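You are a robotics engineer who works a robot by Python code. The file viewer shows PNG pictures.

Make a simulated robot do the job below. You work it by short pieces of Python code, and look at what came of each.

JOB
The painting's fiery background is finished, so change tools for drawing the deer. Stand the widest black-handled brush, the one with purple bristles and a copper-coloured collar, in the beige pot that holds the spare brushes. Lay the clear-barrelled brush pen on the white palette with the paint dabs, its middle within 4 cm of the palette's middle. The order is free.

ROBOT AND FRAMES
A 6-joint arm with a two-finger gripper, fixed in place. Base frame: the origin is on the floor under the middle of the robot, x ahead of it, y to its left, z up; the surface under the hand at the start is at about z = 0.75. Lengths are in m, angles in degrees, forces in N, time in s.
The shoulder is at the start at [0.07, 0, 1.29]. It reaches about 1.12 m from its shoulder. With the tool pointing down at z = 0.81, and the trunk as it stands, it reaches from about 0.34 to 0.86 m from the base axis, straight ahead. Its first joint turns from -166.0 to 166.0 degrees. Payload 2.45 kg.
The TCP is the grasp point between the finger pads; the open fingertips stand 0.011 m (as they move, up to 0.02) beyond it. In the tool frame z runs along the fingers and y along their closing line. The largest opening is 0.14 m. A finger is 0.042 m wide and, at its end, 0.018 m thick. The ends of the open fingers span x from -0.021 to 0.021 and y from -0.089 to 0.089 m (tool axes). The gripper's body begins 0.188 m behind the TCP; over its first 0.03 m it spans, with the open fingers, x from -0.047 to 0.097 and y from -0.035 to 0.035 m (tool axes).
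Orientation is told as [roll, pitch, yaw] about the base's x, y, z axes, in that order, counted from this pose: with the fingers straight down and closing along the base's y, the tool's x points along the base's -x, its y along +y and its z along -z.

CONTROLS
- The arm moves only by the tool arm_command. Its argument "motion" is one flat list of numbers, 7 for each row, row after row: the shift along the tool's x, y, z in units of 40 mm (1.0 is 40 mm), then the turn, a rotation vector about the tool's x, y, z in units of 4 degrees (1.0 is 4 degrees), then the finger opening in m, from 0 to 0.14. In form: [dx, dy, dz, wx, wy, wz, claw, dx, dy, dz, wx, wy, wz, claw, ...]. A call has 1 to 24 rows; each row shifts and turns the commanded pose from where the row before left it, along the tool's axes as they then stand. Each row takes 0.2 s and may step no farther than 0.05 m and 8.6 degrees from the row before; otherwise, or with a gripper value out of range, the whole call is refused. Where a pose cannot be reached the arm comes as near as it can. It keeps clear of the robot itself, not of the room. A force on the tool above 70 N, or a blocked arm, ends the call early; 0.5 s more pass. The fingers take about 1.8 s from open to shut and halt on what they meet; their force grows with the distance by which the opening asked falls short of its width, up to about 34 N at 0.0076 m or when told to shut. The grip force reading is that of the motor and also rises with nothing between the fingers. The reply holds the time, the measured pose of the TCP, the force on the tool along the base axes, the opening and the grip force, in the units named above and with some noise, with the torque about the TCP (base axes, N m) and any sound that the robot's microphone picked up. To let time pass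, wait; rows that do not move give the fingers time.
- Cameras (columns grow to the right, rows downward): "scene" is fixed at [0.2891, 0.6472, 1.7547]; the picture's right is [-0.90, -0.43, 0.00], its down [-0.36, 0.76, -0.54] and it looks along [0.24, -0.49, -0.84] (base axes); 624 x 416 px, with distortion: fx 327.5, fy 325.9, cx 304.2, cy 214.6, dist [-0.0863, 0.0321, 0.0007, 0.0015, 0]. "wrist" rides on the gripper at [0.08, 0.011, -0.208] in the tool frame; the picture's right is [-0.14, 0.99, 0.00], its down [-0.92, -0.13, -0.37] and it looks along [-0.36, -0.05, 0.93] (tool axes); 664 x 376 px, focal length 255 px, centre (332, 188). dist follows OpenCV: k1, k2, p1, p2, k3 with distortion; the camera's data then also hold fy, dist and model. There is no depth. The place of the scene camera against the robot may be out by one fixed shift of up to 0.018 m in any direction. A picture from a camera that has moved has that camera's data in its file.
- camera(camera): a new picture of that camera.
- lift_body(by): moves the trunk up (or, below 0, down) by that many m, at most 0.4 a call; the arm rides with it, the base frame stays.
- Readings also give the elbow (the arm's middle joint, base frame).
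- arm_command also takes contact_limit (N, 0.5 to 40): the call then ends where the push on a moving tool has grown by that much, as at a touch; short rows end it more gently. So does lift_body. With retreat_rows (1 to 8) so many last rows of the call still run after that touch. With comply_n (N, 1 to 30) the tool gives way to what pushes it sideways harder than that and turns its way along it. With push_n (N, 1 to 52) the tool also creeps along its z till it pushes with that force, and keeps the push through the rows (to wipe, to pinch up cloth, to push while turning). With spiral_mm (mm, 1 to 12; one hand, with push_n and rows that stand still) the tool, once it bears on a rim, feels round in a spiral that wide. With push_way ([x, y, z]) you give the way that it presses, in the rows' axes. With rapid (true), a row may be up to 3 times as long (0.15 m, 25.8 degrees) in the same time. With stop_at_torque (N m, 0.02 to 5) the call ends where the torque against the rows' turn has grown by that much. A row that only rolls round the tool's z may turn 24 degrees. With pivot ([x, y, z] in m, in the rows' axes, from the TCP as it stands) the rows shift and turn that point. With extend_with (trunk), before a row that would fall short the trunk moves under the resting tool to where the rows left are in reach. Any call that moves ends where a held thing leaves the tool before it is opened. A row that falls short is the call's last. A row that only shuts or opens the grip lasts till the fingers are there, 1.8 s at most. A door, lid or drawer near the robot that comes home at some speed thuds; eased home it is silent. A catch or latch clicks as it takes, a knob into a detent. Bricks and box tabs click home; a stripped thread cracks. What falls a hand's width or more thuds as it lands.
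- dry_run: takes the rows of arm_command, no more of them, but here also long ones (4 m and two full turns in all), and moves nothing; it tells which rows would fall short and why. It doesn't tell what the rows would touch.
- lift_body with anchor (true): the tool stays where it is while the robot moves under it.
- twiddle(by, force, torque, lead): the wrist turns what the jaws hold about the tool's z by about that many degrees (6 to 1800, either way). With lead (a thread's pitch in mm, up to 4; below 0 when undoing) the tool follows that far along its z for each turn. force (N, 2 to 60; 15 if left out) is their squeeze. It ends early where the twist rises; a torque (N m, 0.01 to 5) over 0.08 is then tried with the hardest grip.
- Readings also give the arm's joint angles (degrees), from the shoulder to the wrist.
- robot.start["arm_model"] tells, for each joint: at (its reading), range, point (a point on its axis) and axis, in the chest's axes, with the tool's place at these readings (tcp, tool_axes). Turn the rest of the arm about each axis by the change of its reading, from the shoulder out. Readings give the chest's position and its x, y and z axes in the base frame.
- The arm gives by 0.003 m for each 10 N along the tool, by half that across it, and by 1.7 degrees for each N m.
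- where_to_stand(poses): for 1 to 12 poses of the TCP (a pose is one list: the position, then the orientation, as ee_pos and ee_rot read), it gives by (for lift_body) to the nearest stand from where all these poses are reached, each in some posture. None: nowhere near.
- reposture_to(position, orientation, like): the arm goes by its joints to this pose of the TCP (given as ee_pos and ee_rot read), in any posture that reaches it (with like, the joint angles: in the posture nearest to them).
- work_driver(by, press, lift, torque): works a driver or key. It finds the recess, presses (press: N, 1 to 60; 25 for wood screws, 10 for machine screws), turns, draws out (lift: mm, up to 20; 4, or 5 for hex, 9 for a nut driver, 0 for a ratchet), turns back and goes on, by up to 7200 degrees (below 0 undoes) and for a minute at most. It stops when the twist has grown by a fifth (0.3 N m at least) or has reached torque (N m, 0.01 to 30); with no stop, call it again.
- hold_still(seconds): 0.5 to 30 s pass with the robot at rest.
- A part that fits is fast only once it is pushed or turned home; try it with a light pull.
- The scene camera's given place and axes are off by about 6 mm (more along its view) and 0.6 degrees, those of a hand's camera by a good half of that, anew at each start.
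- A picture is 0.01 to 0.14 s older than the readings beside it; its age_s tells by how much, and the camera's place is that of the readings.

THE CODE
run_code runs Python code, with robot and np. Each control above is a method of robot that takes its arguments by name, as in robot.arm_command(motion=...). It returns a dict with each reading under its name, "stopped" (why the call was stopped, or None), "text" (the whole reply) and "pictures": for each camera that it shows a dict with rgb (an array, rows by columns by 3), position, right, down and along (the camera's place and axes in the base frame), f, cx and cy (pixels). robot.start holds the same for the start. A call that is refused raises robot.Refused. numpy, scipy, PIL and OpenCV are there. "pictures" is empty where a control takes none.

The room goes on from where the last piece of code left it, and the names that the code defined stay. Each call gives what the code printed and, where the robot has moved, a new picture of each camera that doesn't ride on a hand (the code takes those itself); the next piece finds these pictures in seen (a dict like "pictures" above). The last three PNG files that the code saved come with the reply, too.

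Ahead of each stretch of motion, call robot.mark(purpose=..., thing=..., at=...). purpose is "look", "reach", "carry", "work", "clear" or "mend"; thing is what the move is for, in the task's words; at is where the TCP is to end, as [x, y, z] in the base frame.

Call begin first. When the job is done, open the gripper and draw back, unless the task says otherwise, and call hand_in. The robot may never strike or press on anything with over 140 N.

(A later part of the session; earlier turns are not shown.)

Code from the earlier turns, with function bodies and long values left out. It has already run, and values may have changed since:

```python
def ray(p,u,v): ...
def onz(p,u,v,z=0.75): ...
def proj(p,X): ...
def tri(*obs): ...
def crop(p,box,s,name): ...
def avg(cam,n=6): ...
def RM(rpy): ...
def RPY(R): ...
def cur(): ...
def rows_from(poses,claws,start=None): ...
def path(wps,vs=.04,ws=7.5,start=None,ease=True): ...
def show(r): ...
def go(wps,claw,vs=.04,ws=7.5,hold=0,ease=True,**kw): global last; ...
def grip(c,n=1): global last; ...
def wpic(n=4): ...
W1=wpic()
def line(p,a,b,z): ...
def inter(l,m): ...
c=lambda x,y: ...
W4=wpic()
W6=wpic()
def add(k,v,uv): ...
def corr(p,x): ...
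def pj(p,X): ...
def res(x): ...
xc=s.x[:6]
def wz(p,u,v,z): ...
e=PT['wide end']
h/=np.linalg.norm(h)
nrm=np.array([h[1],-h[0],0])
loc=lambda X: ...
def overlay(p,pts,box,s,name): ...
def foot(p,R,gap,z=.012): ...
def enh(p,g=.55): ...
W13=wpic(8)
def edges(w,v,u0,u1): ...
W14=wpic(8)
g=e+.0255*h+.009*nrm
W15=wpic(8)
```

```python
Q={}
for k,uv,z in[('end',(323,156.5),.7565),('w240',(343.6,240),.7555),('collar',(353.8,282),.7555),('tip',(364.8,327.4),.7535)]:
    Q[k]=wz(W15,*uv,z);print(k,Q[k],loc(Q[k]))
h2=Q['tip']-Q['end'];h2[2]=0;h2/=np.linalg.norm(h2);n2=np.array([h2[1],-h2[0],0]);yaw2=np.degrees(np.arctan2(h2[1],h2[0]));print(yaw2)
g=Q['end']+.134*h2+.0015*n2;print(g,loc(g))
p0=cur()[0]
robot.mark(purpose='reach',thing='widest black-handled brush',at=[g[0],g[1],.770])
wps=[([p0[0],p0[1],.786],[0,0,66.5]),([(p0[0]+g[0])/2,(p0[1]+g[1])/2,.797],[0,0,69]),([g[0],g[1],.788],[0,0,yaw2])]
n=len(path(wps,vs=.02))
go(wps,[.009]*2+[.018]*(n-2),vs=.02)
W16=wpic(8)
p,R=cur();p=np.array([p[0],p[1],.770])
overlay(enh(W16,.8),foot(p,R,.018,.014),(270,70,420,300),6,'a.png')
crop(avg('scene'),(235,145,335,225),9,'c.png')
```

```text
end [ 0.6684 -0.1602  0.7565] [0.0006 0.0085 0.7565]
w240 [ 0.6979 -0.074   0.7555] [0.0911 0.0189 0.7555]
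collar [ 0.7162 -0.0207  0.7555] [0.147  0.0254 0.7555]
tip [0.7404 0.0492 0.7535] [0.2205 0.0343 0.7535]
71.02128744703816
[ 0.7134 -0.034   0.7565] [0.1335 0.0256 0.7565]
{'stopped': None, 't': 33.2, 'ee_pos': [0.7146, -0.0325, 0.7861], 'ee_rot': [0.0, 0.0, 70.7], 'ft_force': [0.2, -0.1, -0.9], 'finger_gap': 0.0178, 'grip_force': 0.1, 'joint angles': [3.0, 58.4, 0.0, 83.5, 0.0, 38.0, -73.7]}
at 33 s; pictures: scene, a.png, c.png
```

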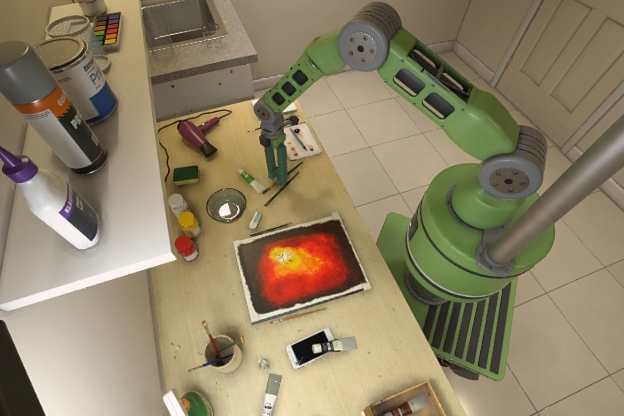

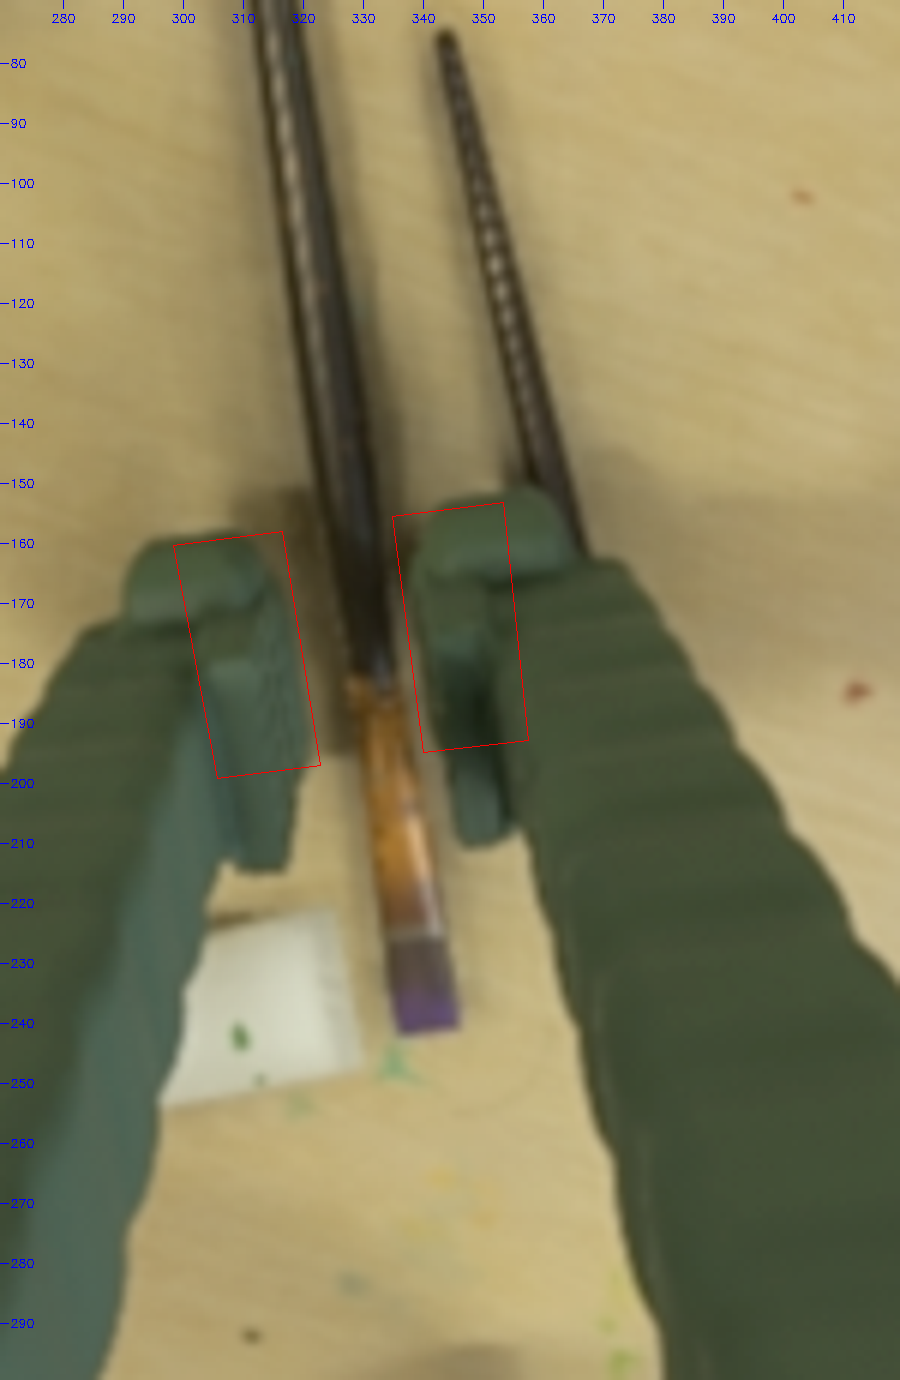

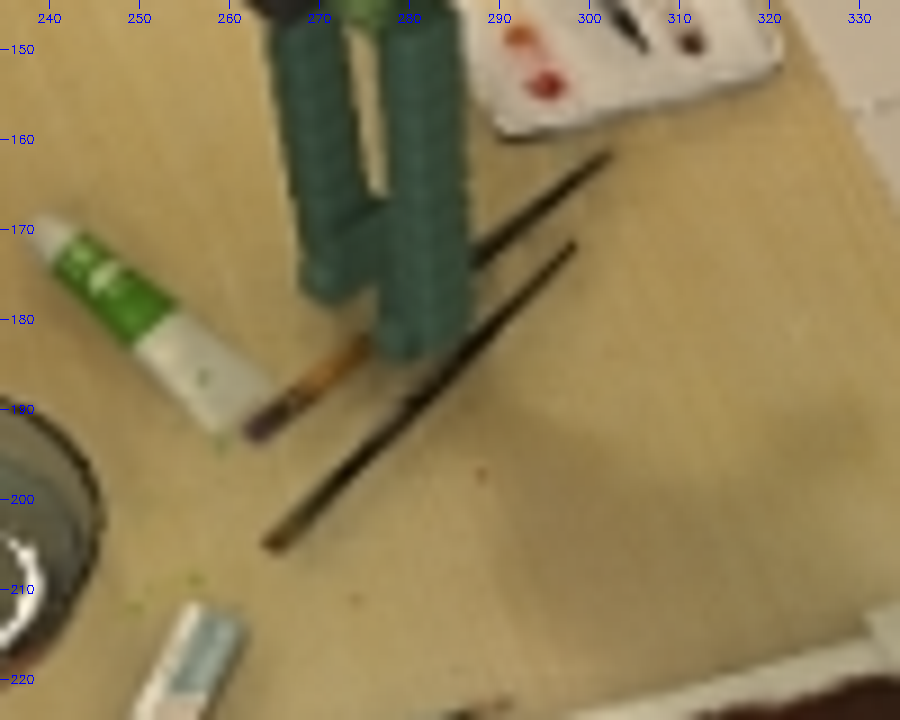

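```python
p0=cur()[0];g=p0-.004*h2-.001*n2
go([([g[0],g[1],.778],[0,0,71]),([g[0],g[1],.765],[0,0,71])],.018,vs=.004,ease=False,contact_limit=3.5)
grip(.0055,3)
W17=wpic(8)
crop(enh(W17,.8),(270,60,420,290),6,'a.png')
```

```text
{'stopped': "stopped in row 6: the force on the tool changed by as much as was asked; the commanded pose now lies on the row's line, as far along as the tool got", 't': 35.1, 'ee_pos': [0.709, -0.0361, 0.7704], 'ee_rot': [0.0, -0.1, 71.2], 'ft_force': [-1.5, -0.4, 2.2], 'finger_gap': 0.0178, 'grip_force': 0.5, 'joint angles': [3.3, 59.9, 0.0, 83.6, 0.1, 36.4, -74.6]}
{'stopped': None, 't': 36.5, 'ee_pos': [0.7107, -0.0358, 0.7715], 'ee_rot': [-0.4, -0.1, 71.4], 'ft_force': [2.4, -1.4, 4.7], 'finger_gap': 0.0075, 'grip_force': 22.6, 'joint angles': [3.2, 59.6, 0.0, 83.9, -0.1, 36.1, -74.4]}
at 37 s; pictures: scene, a.png
```

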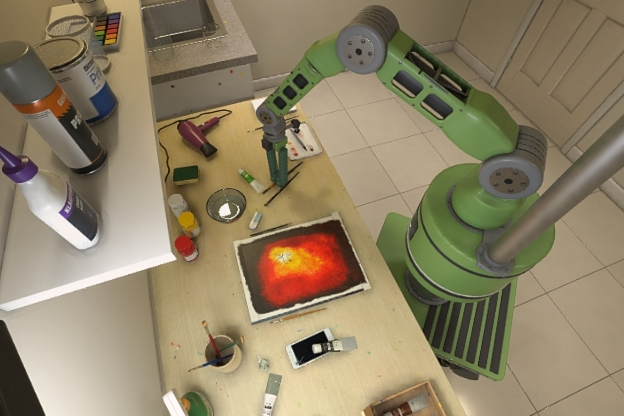

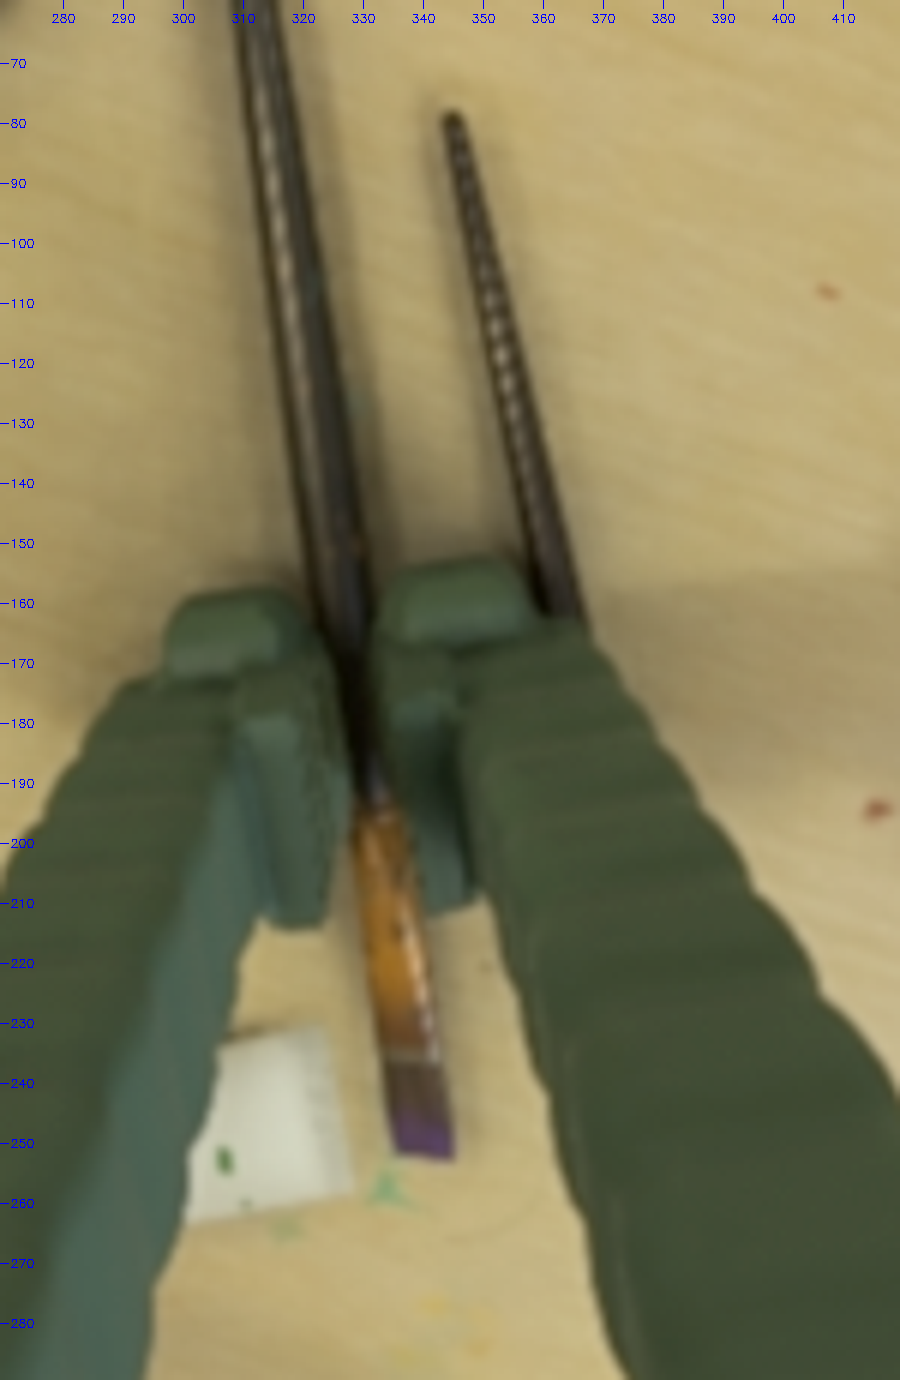

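```python
p0=cur()[0]
robot.mark(purpose='carry',thing='widest black-handled brush',at=[.55,.6,.89])
go([([p0[0],p0[1],.797],[0,0,71])],.0055,vs=.008)
W18=wpic(8)
crop(enh(W18,.8),(270,0,420,290),4,'a.png')
crop(avg('scene'),(235,145,335,225),9,'c.png')
```

```text
{'stopped': 'stopped in row 4: the held thing left the tool; the commanded pose is now the measured one', 't': 37.7, 'ee_pos': [0.7102, -0.0365, 0.7807], 'ee_rot': [0.1, 0.0, 71.2], 'ft_force': [0.3, -0.1, -0.1], 'finger_gap': 0.0059, 'grip_force': 0.1, 'joint angles': [3.3, 58.8, 0.0, 83.9, 0.1, 37.4, -74.6]}
at 38 s; pictures: scene, a.png, c.png
```

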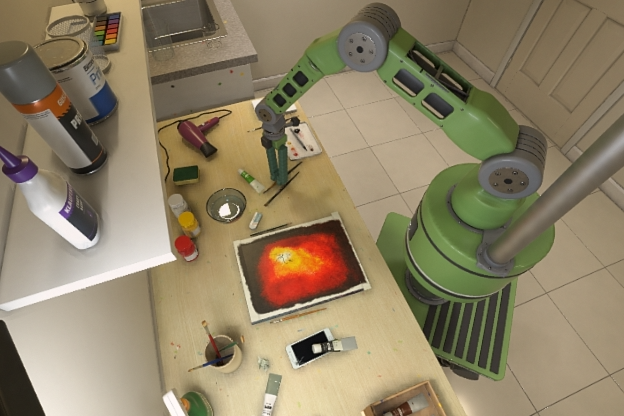

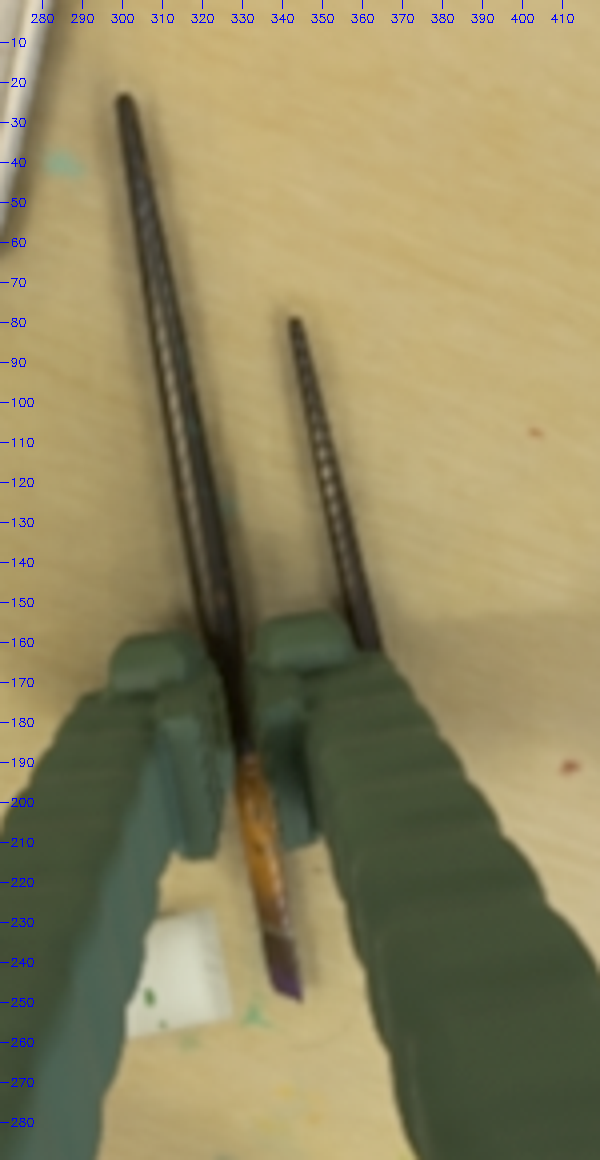

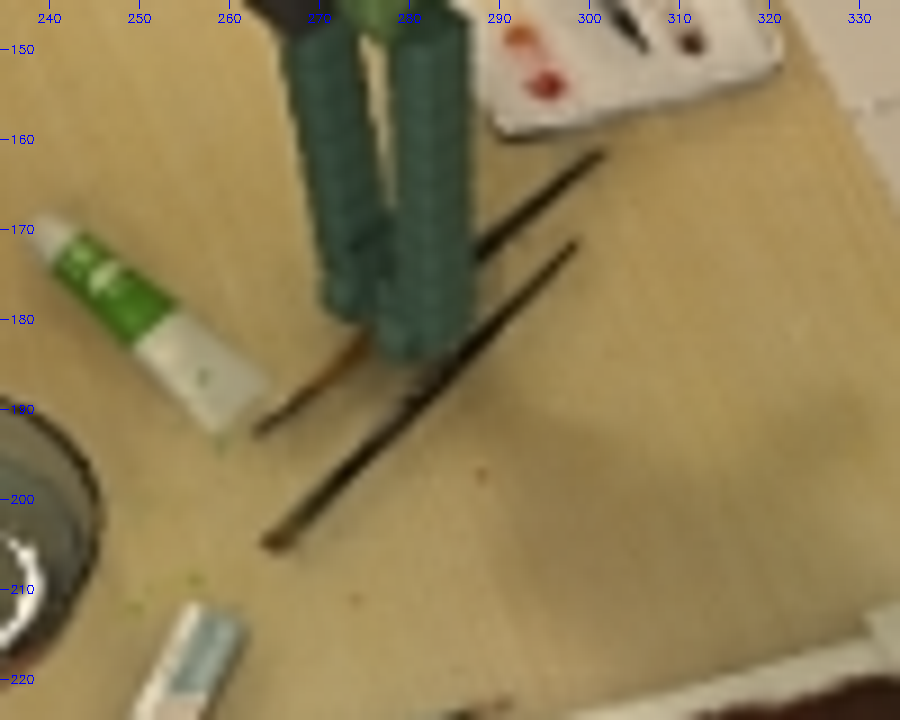

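```python
for nm,w,uvs in[('16',W16,[(343.7,74.7),(361,149)]),('17',W17,[(344.8,78),(361,152)]),('18',W18,[(343,78.7),(360.6,153)])]:
    print(nm,[loc(wz(w,*uv,.754)) for uv in uvs],loc(w['ee'][0]))
Q={}
for k,uv,z in[('end',(300.3,23),.755),('w120',(320.3,120),.7553),('w150',(325.3,150),.7553),('collar',(331.5,189.5),.7553),('tip',(341,248),.755)]:
    Q[k]=wz(W18,*uv,z);print(k,Q[k],loc(Q[k]))
for v in(80,100,115,125,135,145,152):
    g_=W18['rgb'][v-1:v+2,306:366].astype(float).mean((0,2));print(v,g_.round().astype(int).tolist())
crop(enh(W18,.6),(285,135,375,225),12,'a.png')
W1b=enh(W1,.6);crop(W1b,(262,145,322,225),13,'b.png')
```

```text
16 [array([ 0.0478, -0.0103,  0.754 ]), array([ 0.116, -0.011,  0.754])] [0.1352 0.0264 0.7861]
17 [array([ 0.0476, -0.01  ,  0.754 ]), array([ 0.112 , -0.0105,  0.754 ])] [0.1311 0.0233 0.7715]
18 [array([ 0.0483, -0.0102,  0.754 ]), array([ 0.1157, -0.0118,  0.754 ])] [0.1304 0.023  0.7807]
end [ 0.6733 -0.1612  0.755 ] [0.0006 0.0135 0.755 ]
w120 [ 0.6933 -0.0877  0.7553] [0.0767 0.0174 0.7553]
w150 [ 0.7017 -0.0612  0.7553] [0.1044 0.0199 0.7553]
collar [ 0.7143 -0.0226  0.7553] [0.1448 0.024  0.7553]
tip [0.7358 0.0446 0.755 ] [0.2151 0.0307 0.755 ]
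80 [77, 46, 47, 71, 71, 52, 46, 43, 35, 53, 83, 93, 97, 100, 108, 119, 129, 132, 133, 135, 136, 138, 141, 142, 143, 143, 143, 143, 143, 141, 136, 129, 119, 113, 112, 102, 70, 50, 58, 90, 124, 131, 129, 131, 135, 139, 142, 143, 144, 145, 146, 147, 148, 148, 148, 148, 149, 149, 149, 150]
100 [99, 98, 97, 82, 48, 35, 76, 106, 77, 40, 38, 34, 28, 52, 86, 97, 98, 100, 108, 119, 128, 131, 132, 134, 135, 136, 137, 138, 137, 136, 135, 134, 133, 131, 125, 113, 102, 98, 93, 70, 45, 48, 46, 45, 68, 105, 118, 122, 128, 131, 135, 140, 144, 145, 145, 146, 147, 148, 150, 150]
115 [107, 101, 97, 93, 93, 87, 59, 34, 45, 73, 82, 56, 32, 33, 29, 25, 44, 70, 78, 82, 89, 96, 106, 116, 122, 125, 127, 128, 131, 134, 135, 132, 129, 128, 128, 126, 122, 114, 104, 94, 91, 85, 62, 47, 64, 63, 47, 44, 71, 103, 113, 117, 124, 127, 131, 135, 139, 142, 144, 144]
125 [107, 106, 102, 96, 91, 89, 86, 71, 45, 34, 54, 77, 68, 42, 31, 32, 28, 24, 38, 57, 63, 66, 75, 90, 106, 113, 115, 116, 118, 121, 124, 126, 127, 128, 129, 129, 128, 126, 122, 114, 106, 99, 96, 90, 63, 41, 58, 67, 50, 38, 51, 84, 104, 110, 116, 121, 125, 130, 134, 135]
135 [108, 107, 106, 101, 96, 93, 88, 86, 83, 62, 37, 32, 51, 67, 53, 35, 31, 29, 25, 22, 33, 49, 56, 60, 68, 78, 87, 93, 95, 96, 97, 98, 99, 102, 105, 107, 109, 110, 109, 107, 104, 100, 95, 87, 83, 79, 58, 33, 45, 61, 48, 34, 37, 69, 105, 115, 117, 120, 122, 128]
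145 [99, 98, 97, 97, 96, 93, 91, 87, 85, 86, 82, 54, 25, 25, 43, 55, 42, 28, 26, 25, 21, 21, 33, 46, 51, 52, 56, 64, 72, 79, 82, 82, 82, 84, 87, 90, 93, 95, 95, 96, 95, 94, 91, 84, 76, 72, 70, 67, 51, 31, 39, 54, 47, 37, 33, 52, 88, 106, 109, 113]
152 [92, 89, 87, 85, 83, 80, 73, 67, 60, 56, 57, 57, 45, 25, 21, 32, 40, 33, 25, 27, 25, 19, 15, 28, 44, 46, 45, 51, 59, 68, 75, 77, 76, 74, 72, 71, 70, 69, 66, 65, 63, 61, 59, 58, 56, 54, 50, 43, 36, 29, 16, 12, 23, 31, 32, 32, 31, 55, 86, 97]
at 38 s; pictures: a.png, b.png
```

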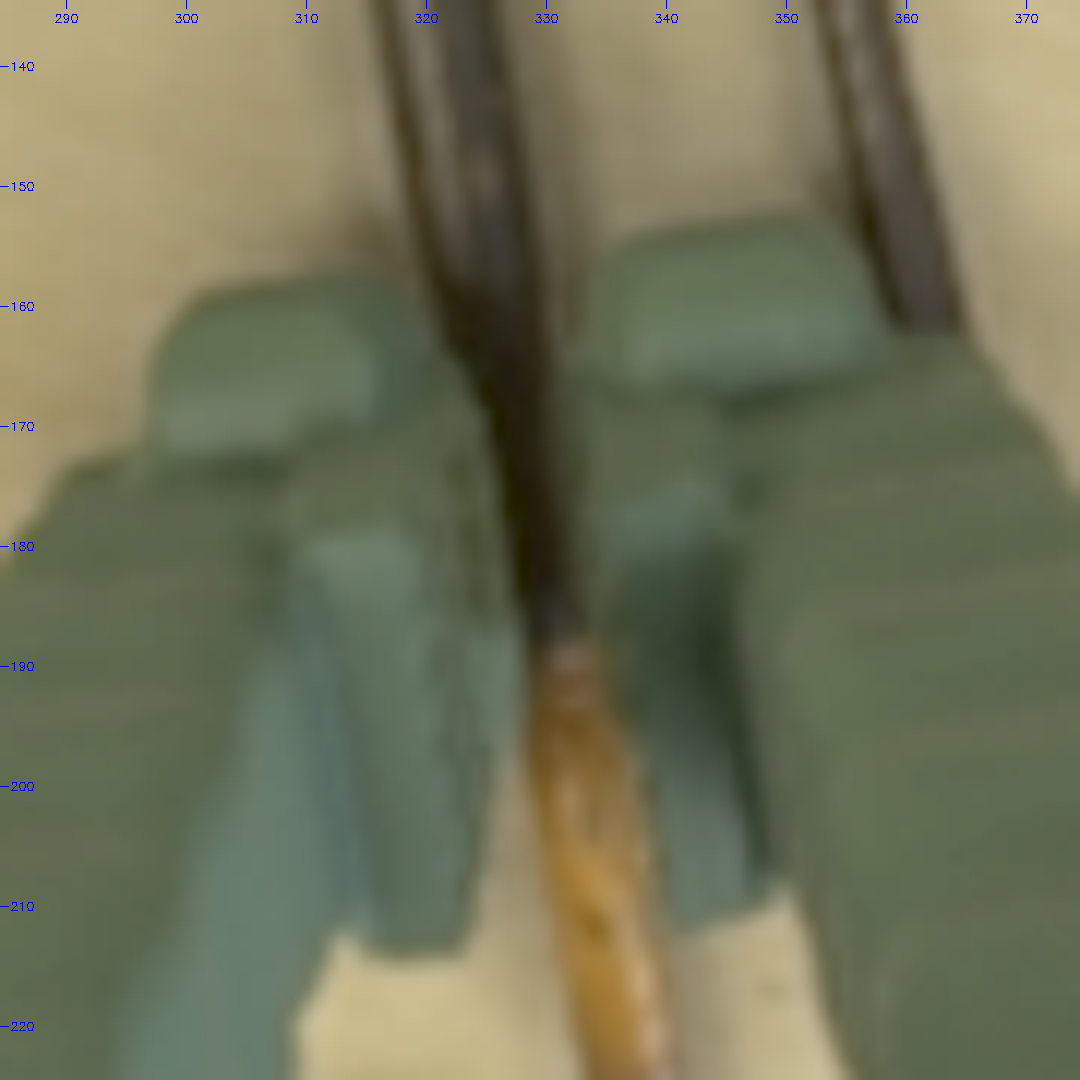

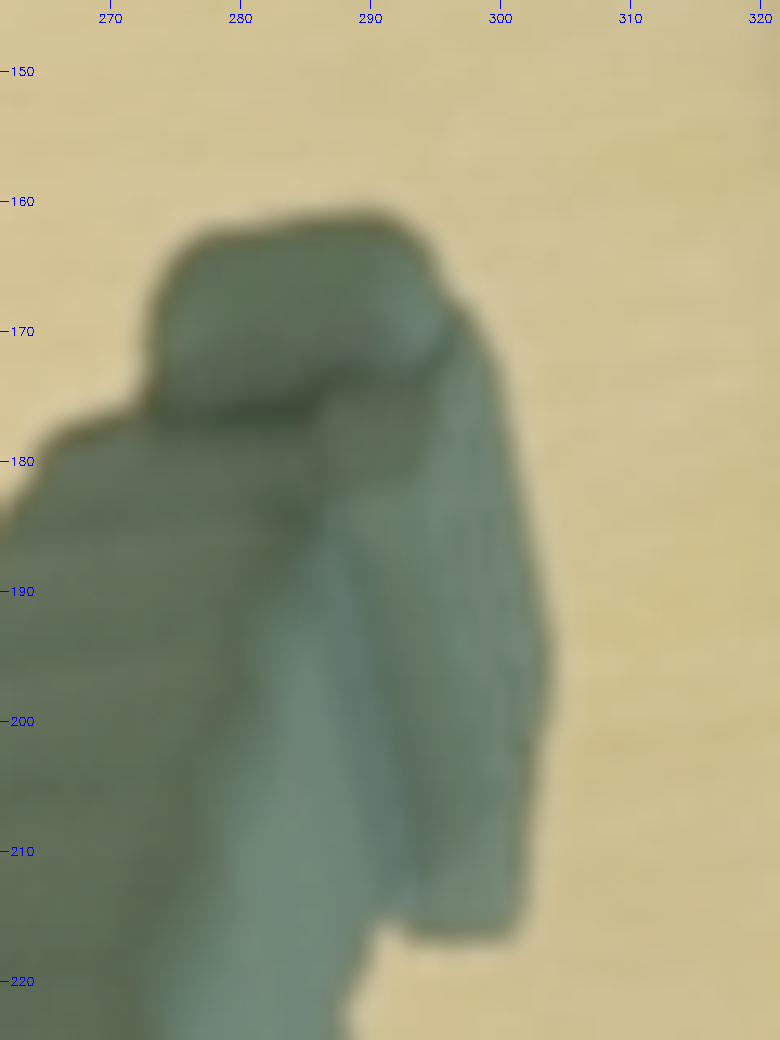

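```python
g=e+.122*h+.0245*nrm
robot.mark(purpose='mend',thing='widest black-handled brush',at=[g[0],g[1],.769])
grip(.016,1)
go([([g[0],g[1],.779],[0,0,73]),([g[0],g[1],.7725],[0,0,73])],.016,vs=.004,ease=False,contact_limit=3.5)
W19=wpic(8);print(loc(cur()[0]))
crop(enh(W19,.7),(280,110,390,270),7,'a.png')
crop(avg('scene'),(255,160,305,205),16,'c.png')
```

```text
{'stopped': None, 't': 38.4, 'ee_pos': [0.7104, -0.0364, 0.7804], 'ee_rot': [0.1, 0.0, 71.2], 'ft_force': [0.4, 0.5, 0.3], 'finger_gap': 0.0163, 'grip_force': 0.1, 'joint angles': [3.3, 58.8, 0.0, 83.9, 0.1, 37.3, -74.6]}
{'stopped': None, 't': 39.6, 'ee_pos': [0.7097, -0.0435, 0.7737], 'ee_rot': [0.2, -0.1, 72.8], 'ft_force': [0.8, -0.9, -0.2], 'finger_gap': 0.0163, 'grip_force': 0.2, 'joint angles': [4.0, 59.7, 0.0, 83.5, 0.1, 36.9, -76.9]}
[0.1234 0.024  0.7737]
at 40 s; pictures: scene, a.png, c.png
```

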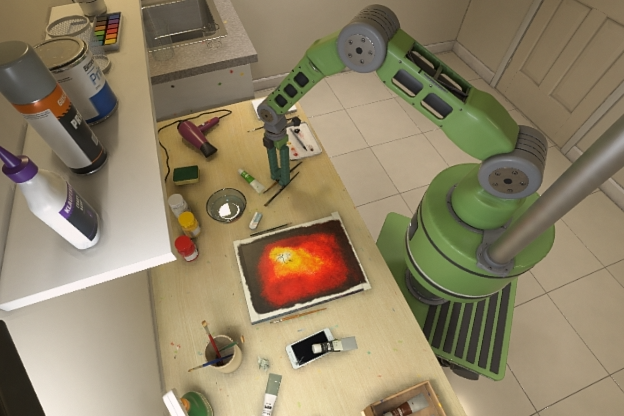

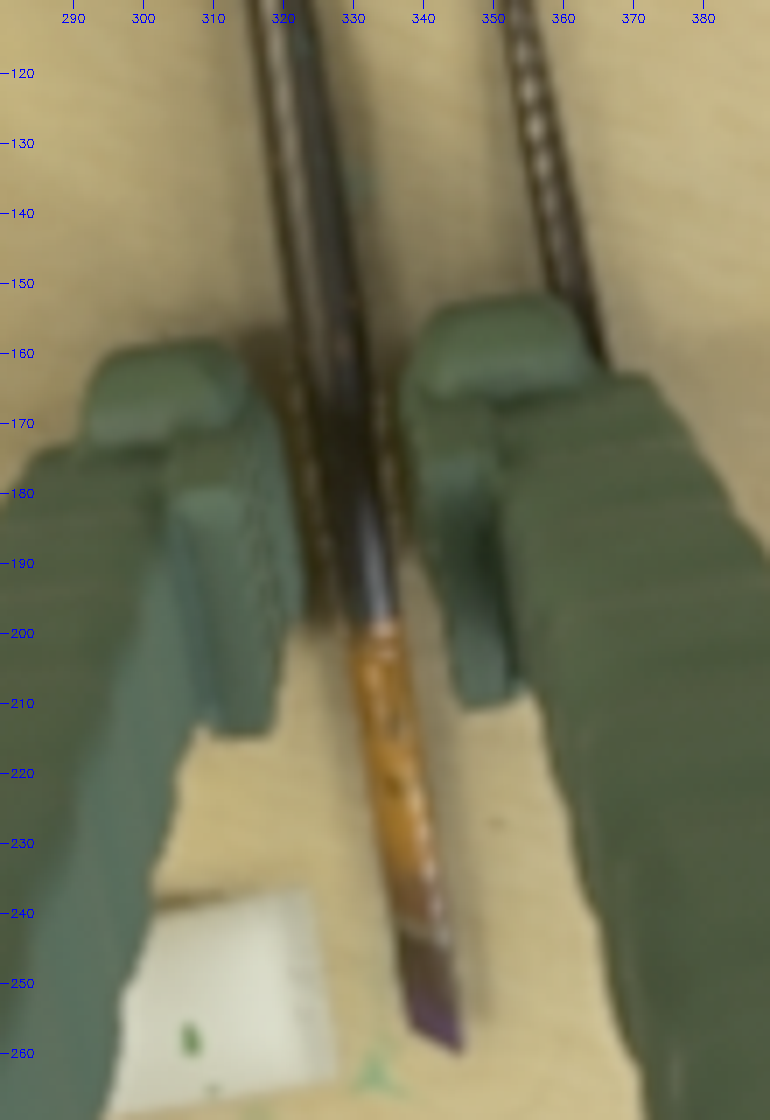

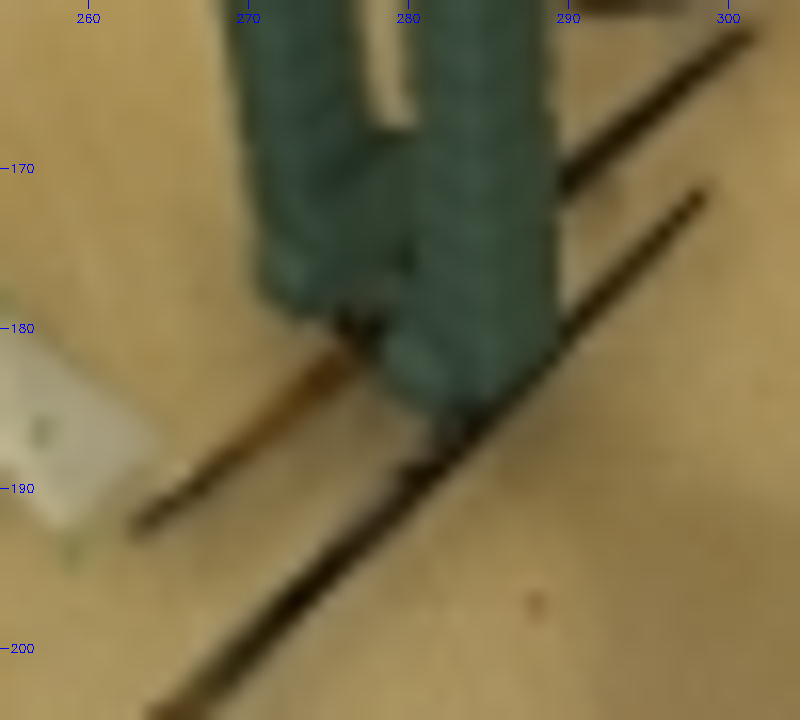

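```python
last=robot.arm_command(motion=[0,-.05,.04,0,0,0,.016]+[0,0,0,0,0,0,.016]*4,push_n=10);show(last);print(loc(cur()[0]))
last=robot.arm_command(motion=[0,0,0,0,0,0,.0075]*4,push_n=10);show(last);print(last['text'])
W20=wpic(8)
crop(enh(W20,.7),(280,110,390,270),7,'a.png')
```

```text
{'stopped': None, 't': 40.8, 'ee_pos': [0.7105, -0.0452, 0.7707], 'ee_rot': [0.1, 0.0, 72.8], 'ft_force': [-4.4, -1.1, 11.2], 'finger_gap': 0.0155, 'grip_force': 0.1, 'joint angles': [4.0, 60.2, 0.0, 82.9, 0.0, 37.0, -76.8]}
[0.1219 0.0251 0.7707]
{'stopped': None, 't': 42.4, 'ee_pos': [0.7101, -0.0449, 0.7702], 'ee_rot': [-0.1, 0.1, 73.1], 'ft_force': [-0.7, -0.2, 9.4], 'finger_gap': 0.0098, 'grip_force': 13.6, 'joint angles': [4.0, 60.2, 0.0, 82.9, -0.2, 36.8, -76.8]}
t: 42.4
ee_pos: [0.7101, -0.0449, 0.7702]
ee_rot: [-0.1, 0.1, 73.1]
ft_force: [-0.7, -0.2, 9.4]
mean force: [-0.42, -0.33, 10.05]
wrist_torque: [-0.06, 0.03, 0.04]
finger_gap: 0.0098
grip_force: 13.6
joint angles: [4.0, 60.2, 0.0, 82.9, -0.2, 36.8, -76.8]
elbow: [0.4474, -0.027, 1.3743]
joints allow a turn about the tool's z of: [250.0, -90.0]
trunk travel left (down, up): [-0.011, 0.219]
chest position: [0.038, -0.0009, 1.2011]
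chest axes: [[1.0, 0.0, 0.0006], [0.0, 1.0, 0.0], [-0.0006, 0.0, 1.0]]
at 42 s; pictures: scene, a.png
```

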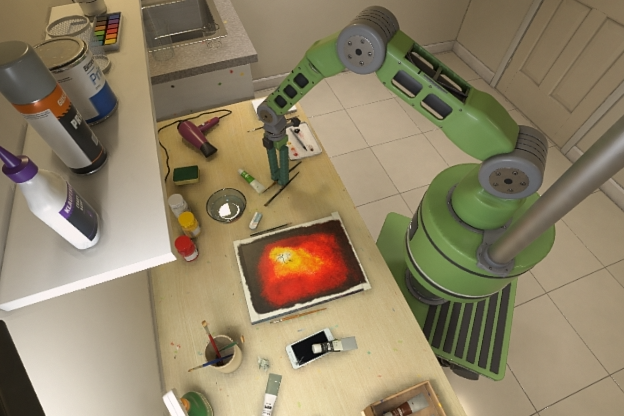

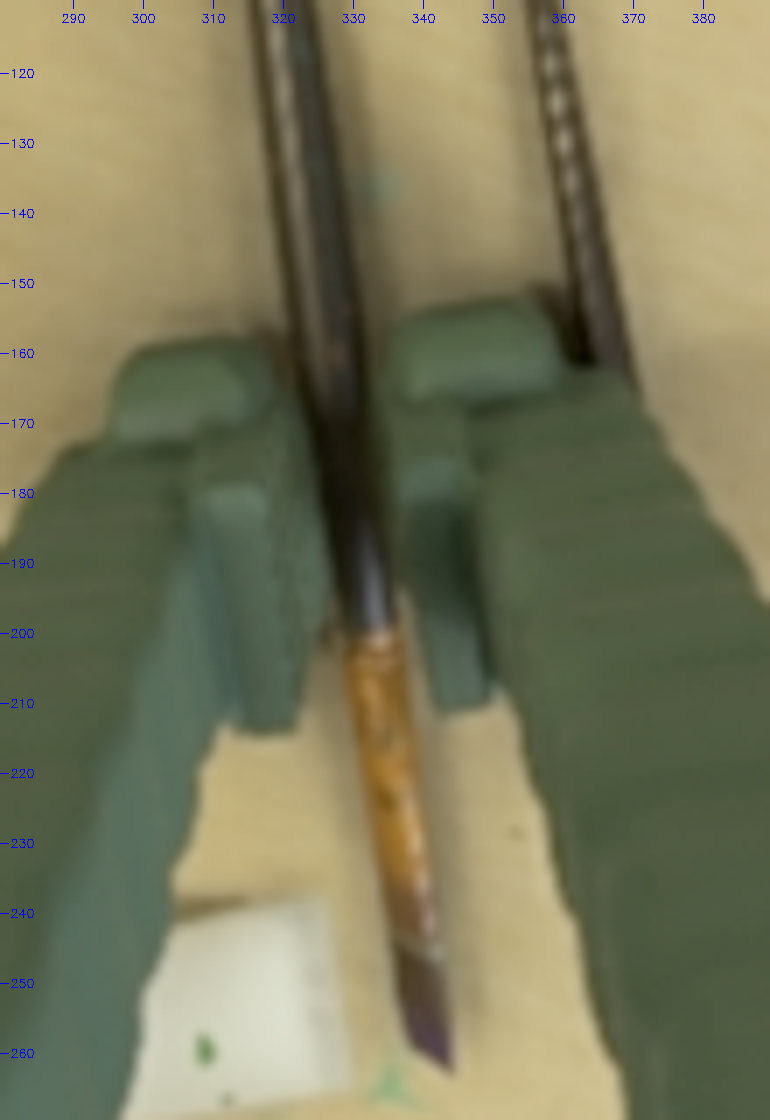

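```python
p0=cur()[0]
robot.mark(purpose='carry',thing='widest black-handled brush',at=[.55,.6,.89])
go([([p0[0],p0[1],.805],[0,0,73])],.0075,vs=.008)
W21=wpic(8)
crop(enh(W21,.8),(270,0,420,290),4,'a.png')
crop(avg('scene'),(235,145,335,225),9,'c.png')
```

```text
{'stopped': 'stopped in row 5: the held thing left the tool; the commanded pose is now the measured one', 't': 43.7, 'ee_pos': [0.7094, -0.0439, 0.7813], 'ee_rot': [-0.3, 0.1, 73.1], 'ft_force': [-0.2, 0.4, -0.4], 'finger_gap': 0.0083, 'grip_force': 0.2, 'joint angles': [3.9, 58.7, 0.0, 84.0, -0.3, 37.1, -76.7]}
at 44 s; pictures: scene, a.png, c.png
```

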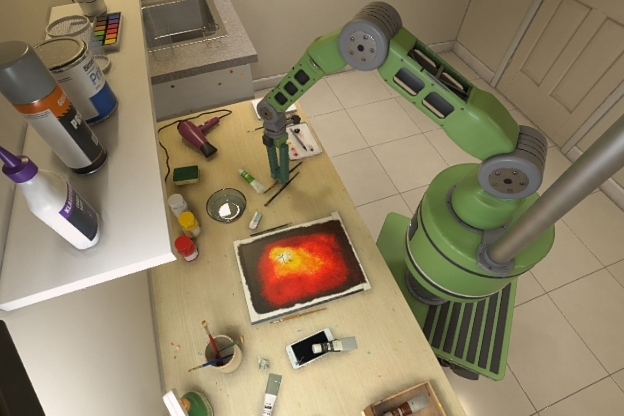

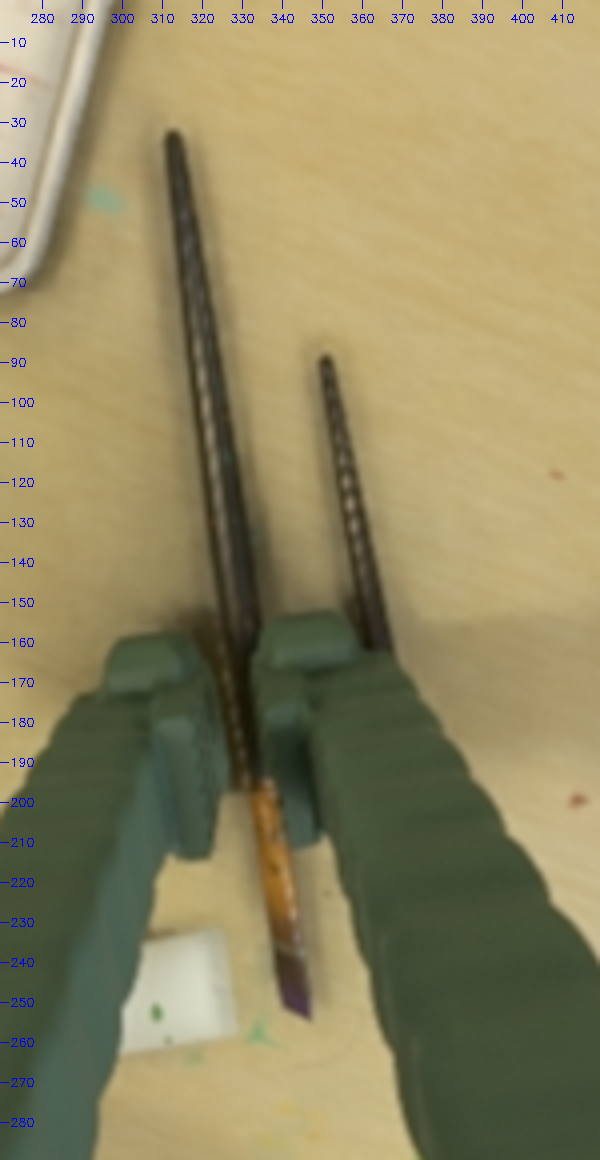

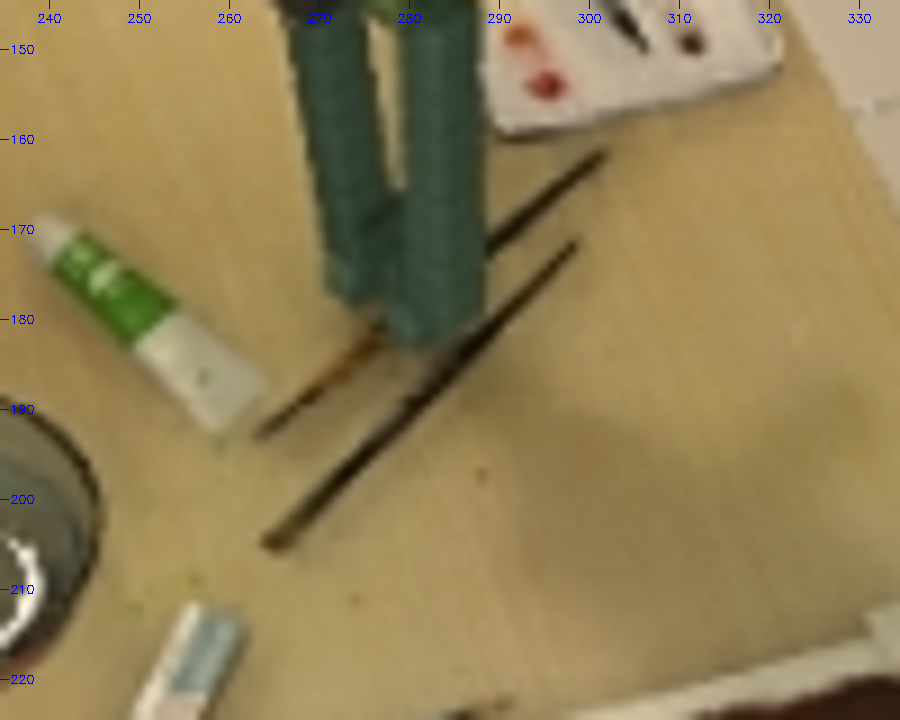

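```python
crop(enh(W4,.8),(55,235,185,335),9,'a.png')
crop(enh(W15,.8),(275,290,385,360),10,'b.png')
crop(enh(W21,.8),(285,190,375,290),11,'c.png')
```

```text
at 44 s; pictures: a.png, b.png, c.png
```

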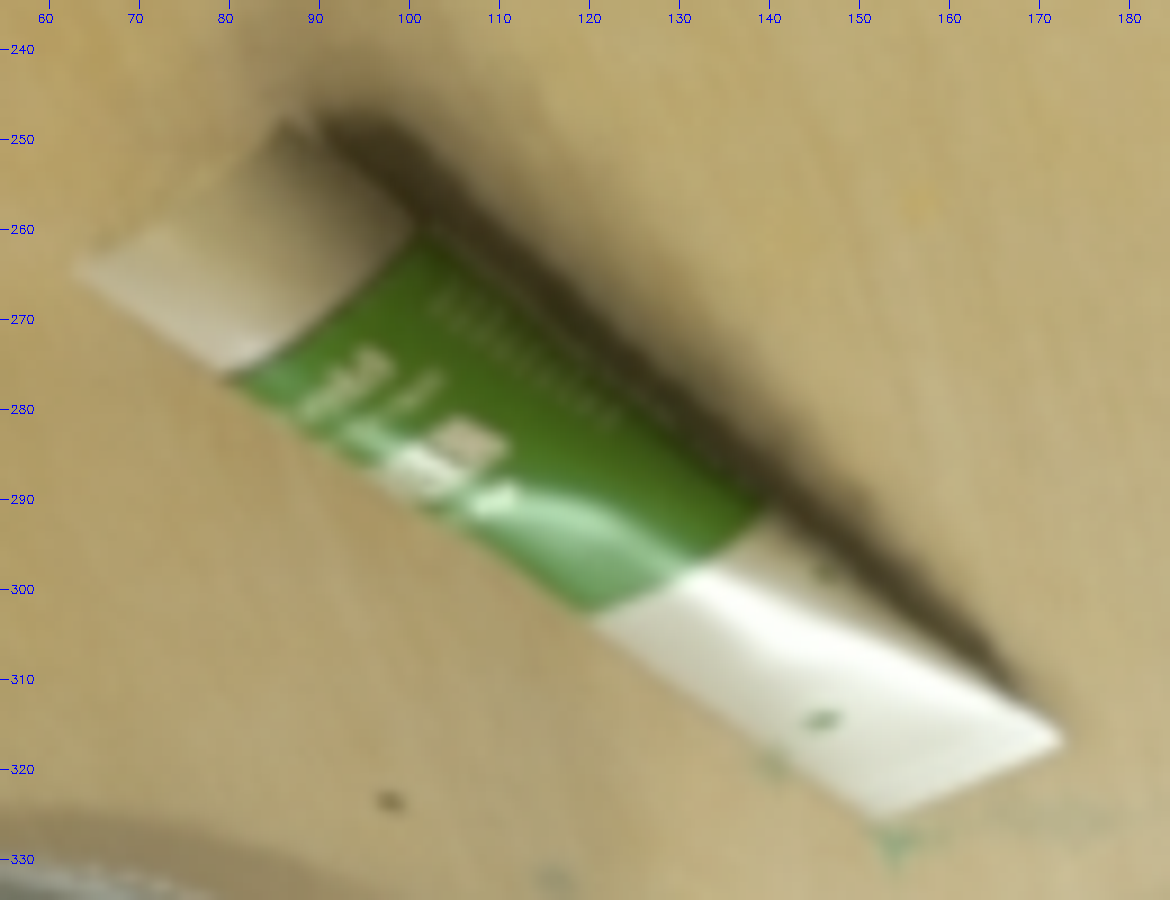

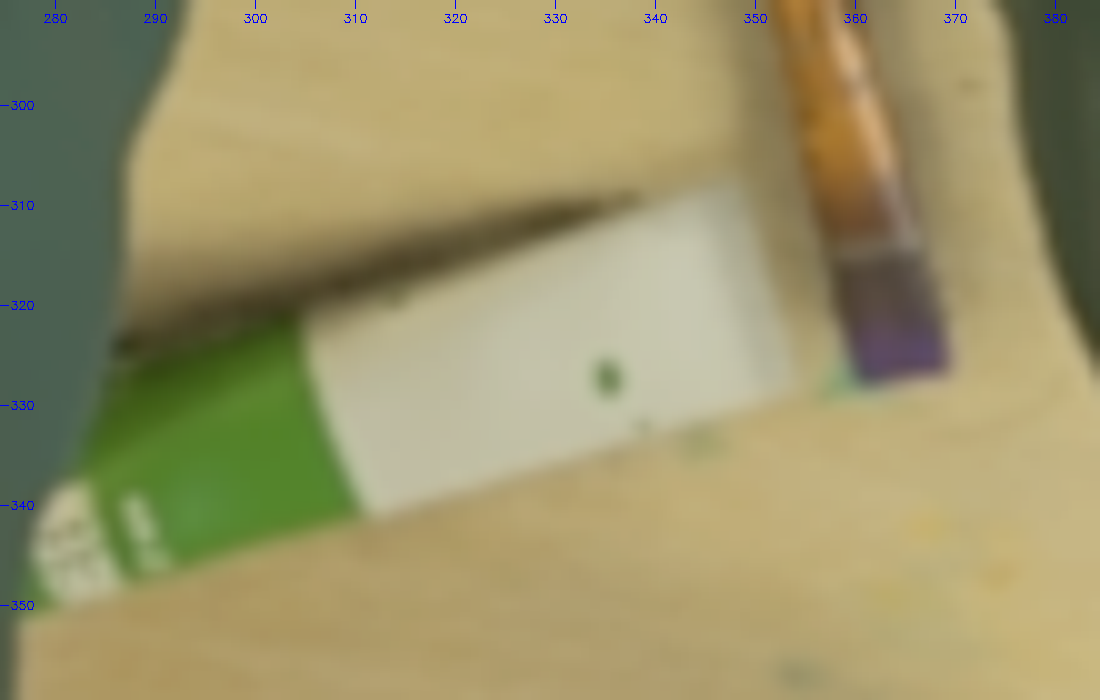

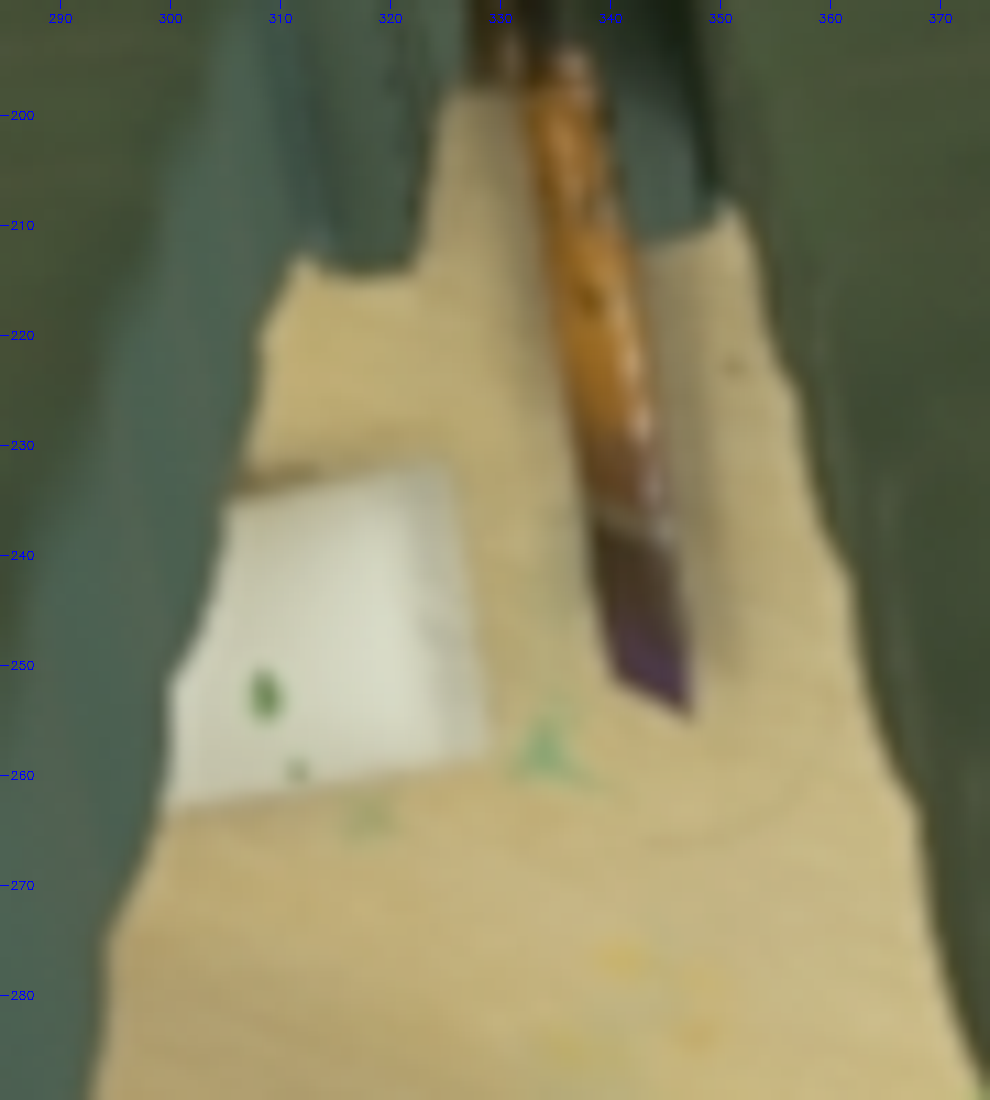

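```python
def wt(*obs):
    X,er=tri(*[(corr(w,xc),u+.5,v+.5) for w,u,v in obs]);return loc(X),er
print('crimp near',wt((W4,173,316.6),(W15,348.6,307),(W21,325.2,231.2),(W1,290,293.5)))
print('crimp far',wt((W4,152,325.5),(W15,354.5,328.6),(W21,329.3,258.3),(W1,302.5,307)))
print('spot',wt((W4,146,314.5),(W15,335.3,327.3),(W21,308.6,252.7),(W1,288.6,310.2),(W6,301.8,297.3)))
print('side spot',wt((W4,146.3,298),(W15,314,319.5)))
print('label',wt((W4,107,284),(W15,281,341)))
print('band near edge',wt((W4,140.5,291),(W15,304.5,320.8)))
print('band far',wt((W4,120.3,303.3),(W15,311,341.2)))
for k,uv,z in[('end',(312.6,32.3),.756),('w120',(326.2,120),.7553),('w150',(329.8,150),.7553),('collar',(335.8,195.5),.7553),('tip',(344,253),.7553),('thin end',(350.7,88),.754),('thin',(362,155),.754)]:
    print(k,loc(wz(W21,*uv,z)))
print(loc(cur()[0]))
for uv in[(295,15),(287,45),(279,68)]: print('rim',loc(wz(W21,*uv,.758)))
```

```text
crimp near (array([0.186 , 0.0441, 0.75  ]), [0.0003, 0.0004, 0.0004, 0.0003])
crimp far (array([0.2203, 0.0477, 0.7516]), [0.0007, 0.0004, 0.0005, 0.0006])
spot (array([0.2061, 0.0674, 0.7555]), [0.0003, 0.0002, 0.0005, 0.0004, 0.001])
side spot (array([0.184 , 0.0868, 0.7564]), [0.0002, 0.0002])
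label (array([0.1891, 0.1292, 0.7692]), [0.0003, 0.0003])
band near edge (array([0.182 , 0.0982, 0.7562]), [0.0004, 0.0004])
band far (array([0.2089, 0.0997, 0.7627]), [0.0005, 0.0005])
end [0.     0.0128 0.756 ]
w120 [0.0695 0.0172 0.7553]
w150 [0.0972 0.0199 0.7553]
collar [0.1443 0.024  0.7553]
tip [0.2148 0.0294 0.7553]
thin end [ 0.0476 -0.0096  0.754 ]
thin [ 0.1088 -0.0092  0.754 ]
[0.123  0.0238 0.7813]
rim [-0.0139  0.0234  0.758 ]
rim [0.0047 0.0352 0.758 ]
rim [0.0196 0.0463 0.758 ]
at 44 s; pictures: none, as the robot has not moved
```

```python
piv=e+.0128*nrm
def arc(phi,s=.155,lead=0,z=.7715):
    a=np.radians(phi);d=np.cos(a)*h+np.sin(a)*nrm;nn=-np.sin(a)*h+np.cos(a)*nrm
    g=piv+s*d+lead*nn;return ([g[0],g[1],z],[0,0,77.7-phi])
robot.mark(purpose='mend',thing='widest black-handled brush',at=arc(19,lead=.002)[0])
go([arc(4.4,.14,z=.783),arc(4.4,.155,z=.779),arc(4.4,z=.7712)],.014,vs=.009)
print(loc(cur()[0]))
W22=wpic(6)
crop(enh(W22,.8),(270,100,400,260),7,'a.png')
```

```text
{'stopped': None, 't': 45.4, 'ee_pos': [0.7168, -0.0145, 0.772], 'ee_rot': [-0.3, 0.1, 73.2], 'ft_force': [-0.2, -1.0, -0.2], 'finger_gap': 0.0143, 'grip_force': 0.1, 'joint angles': [1.1, 60.2, 0.0, 82.3, -0.3, 37.2, -73.9]}
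[0.1533 0.0247 0.772 ]
at 45 s; pictures: scene, a.png
```

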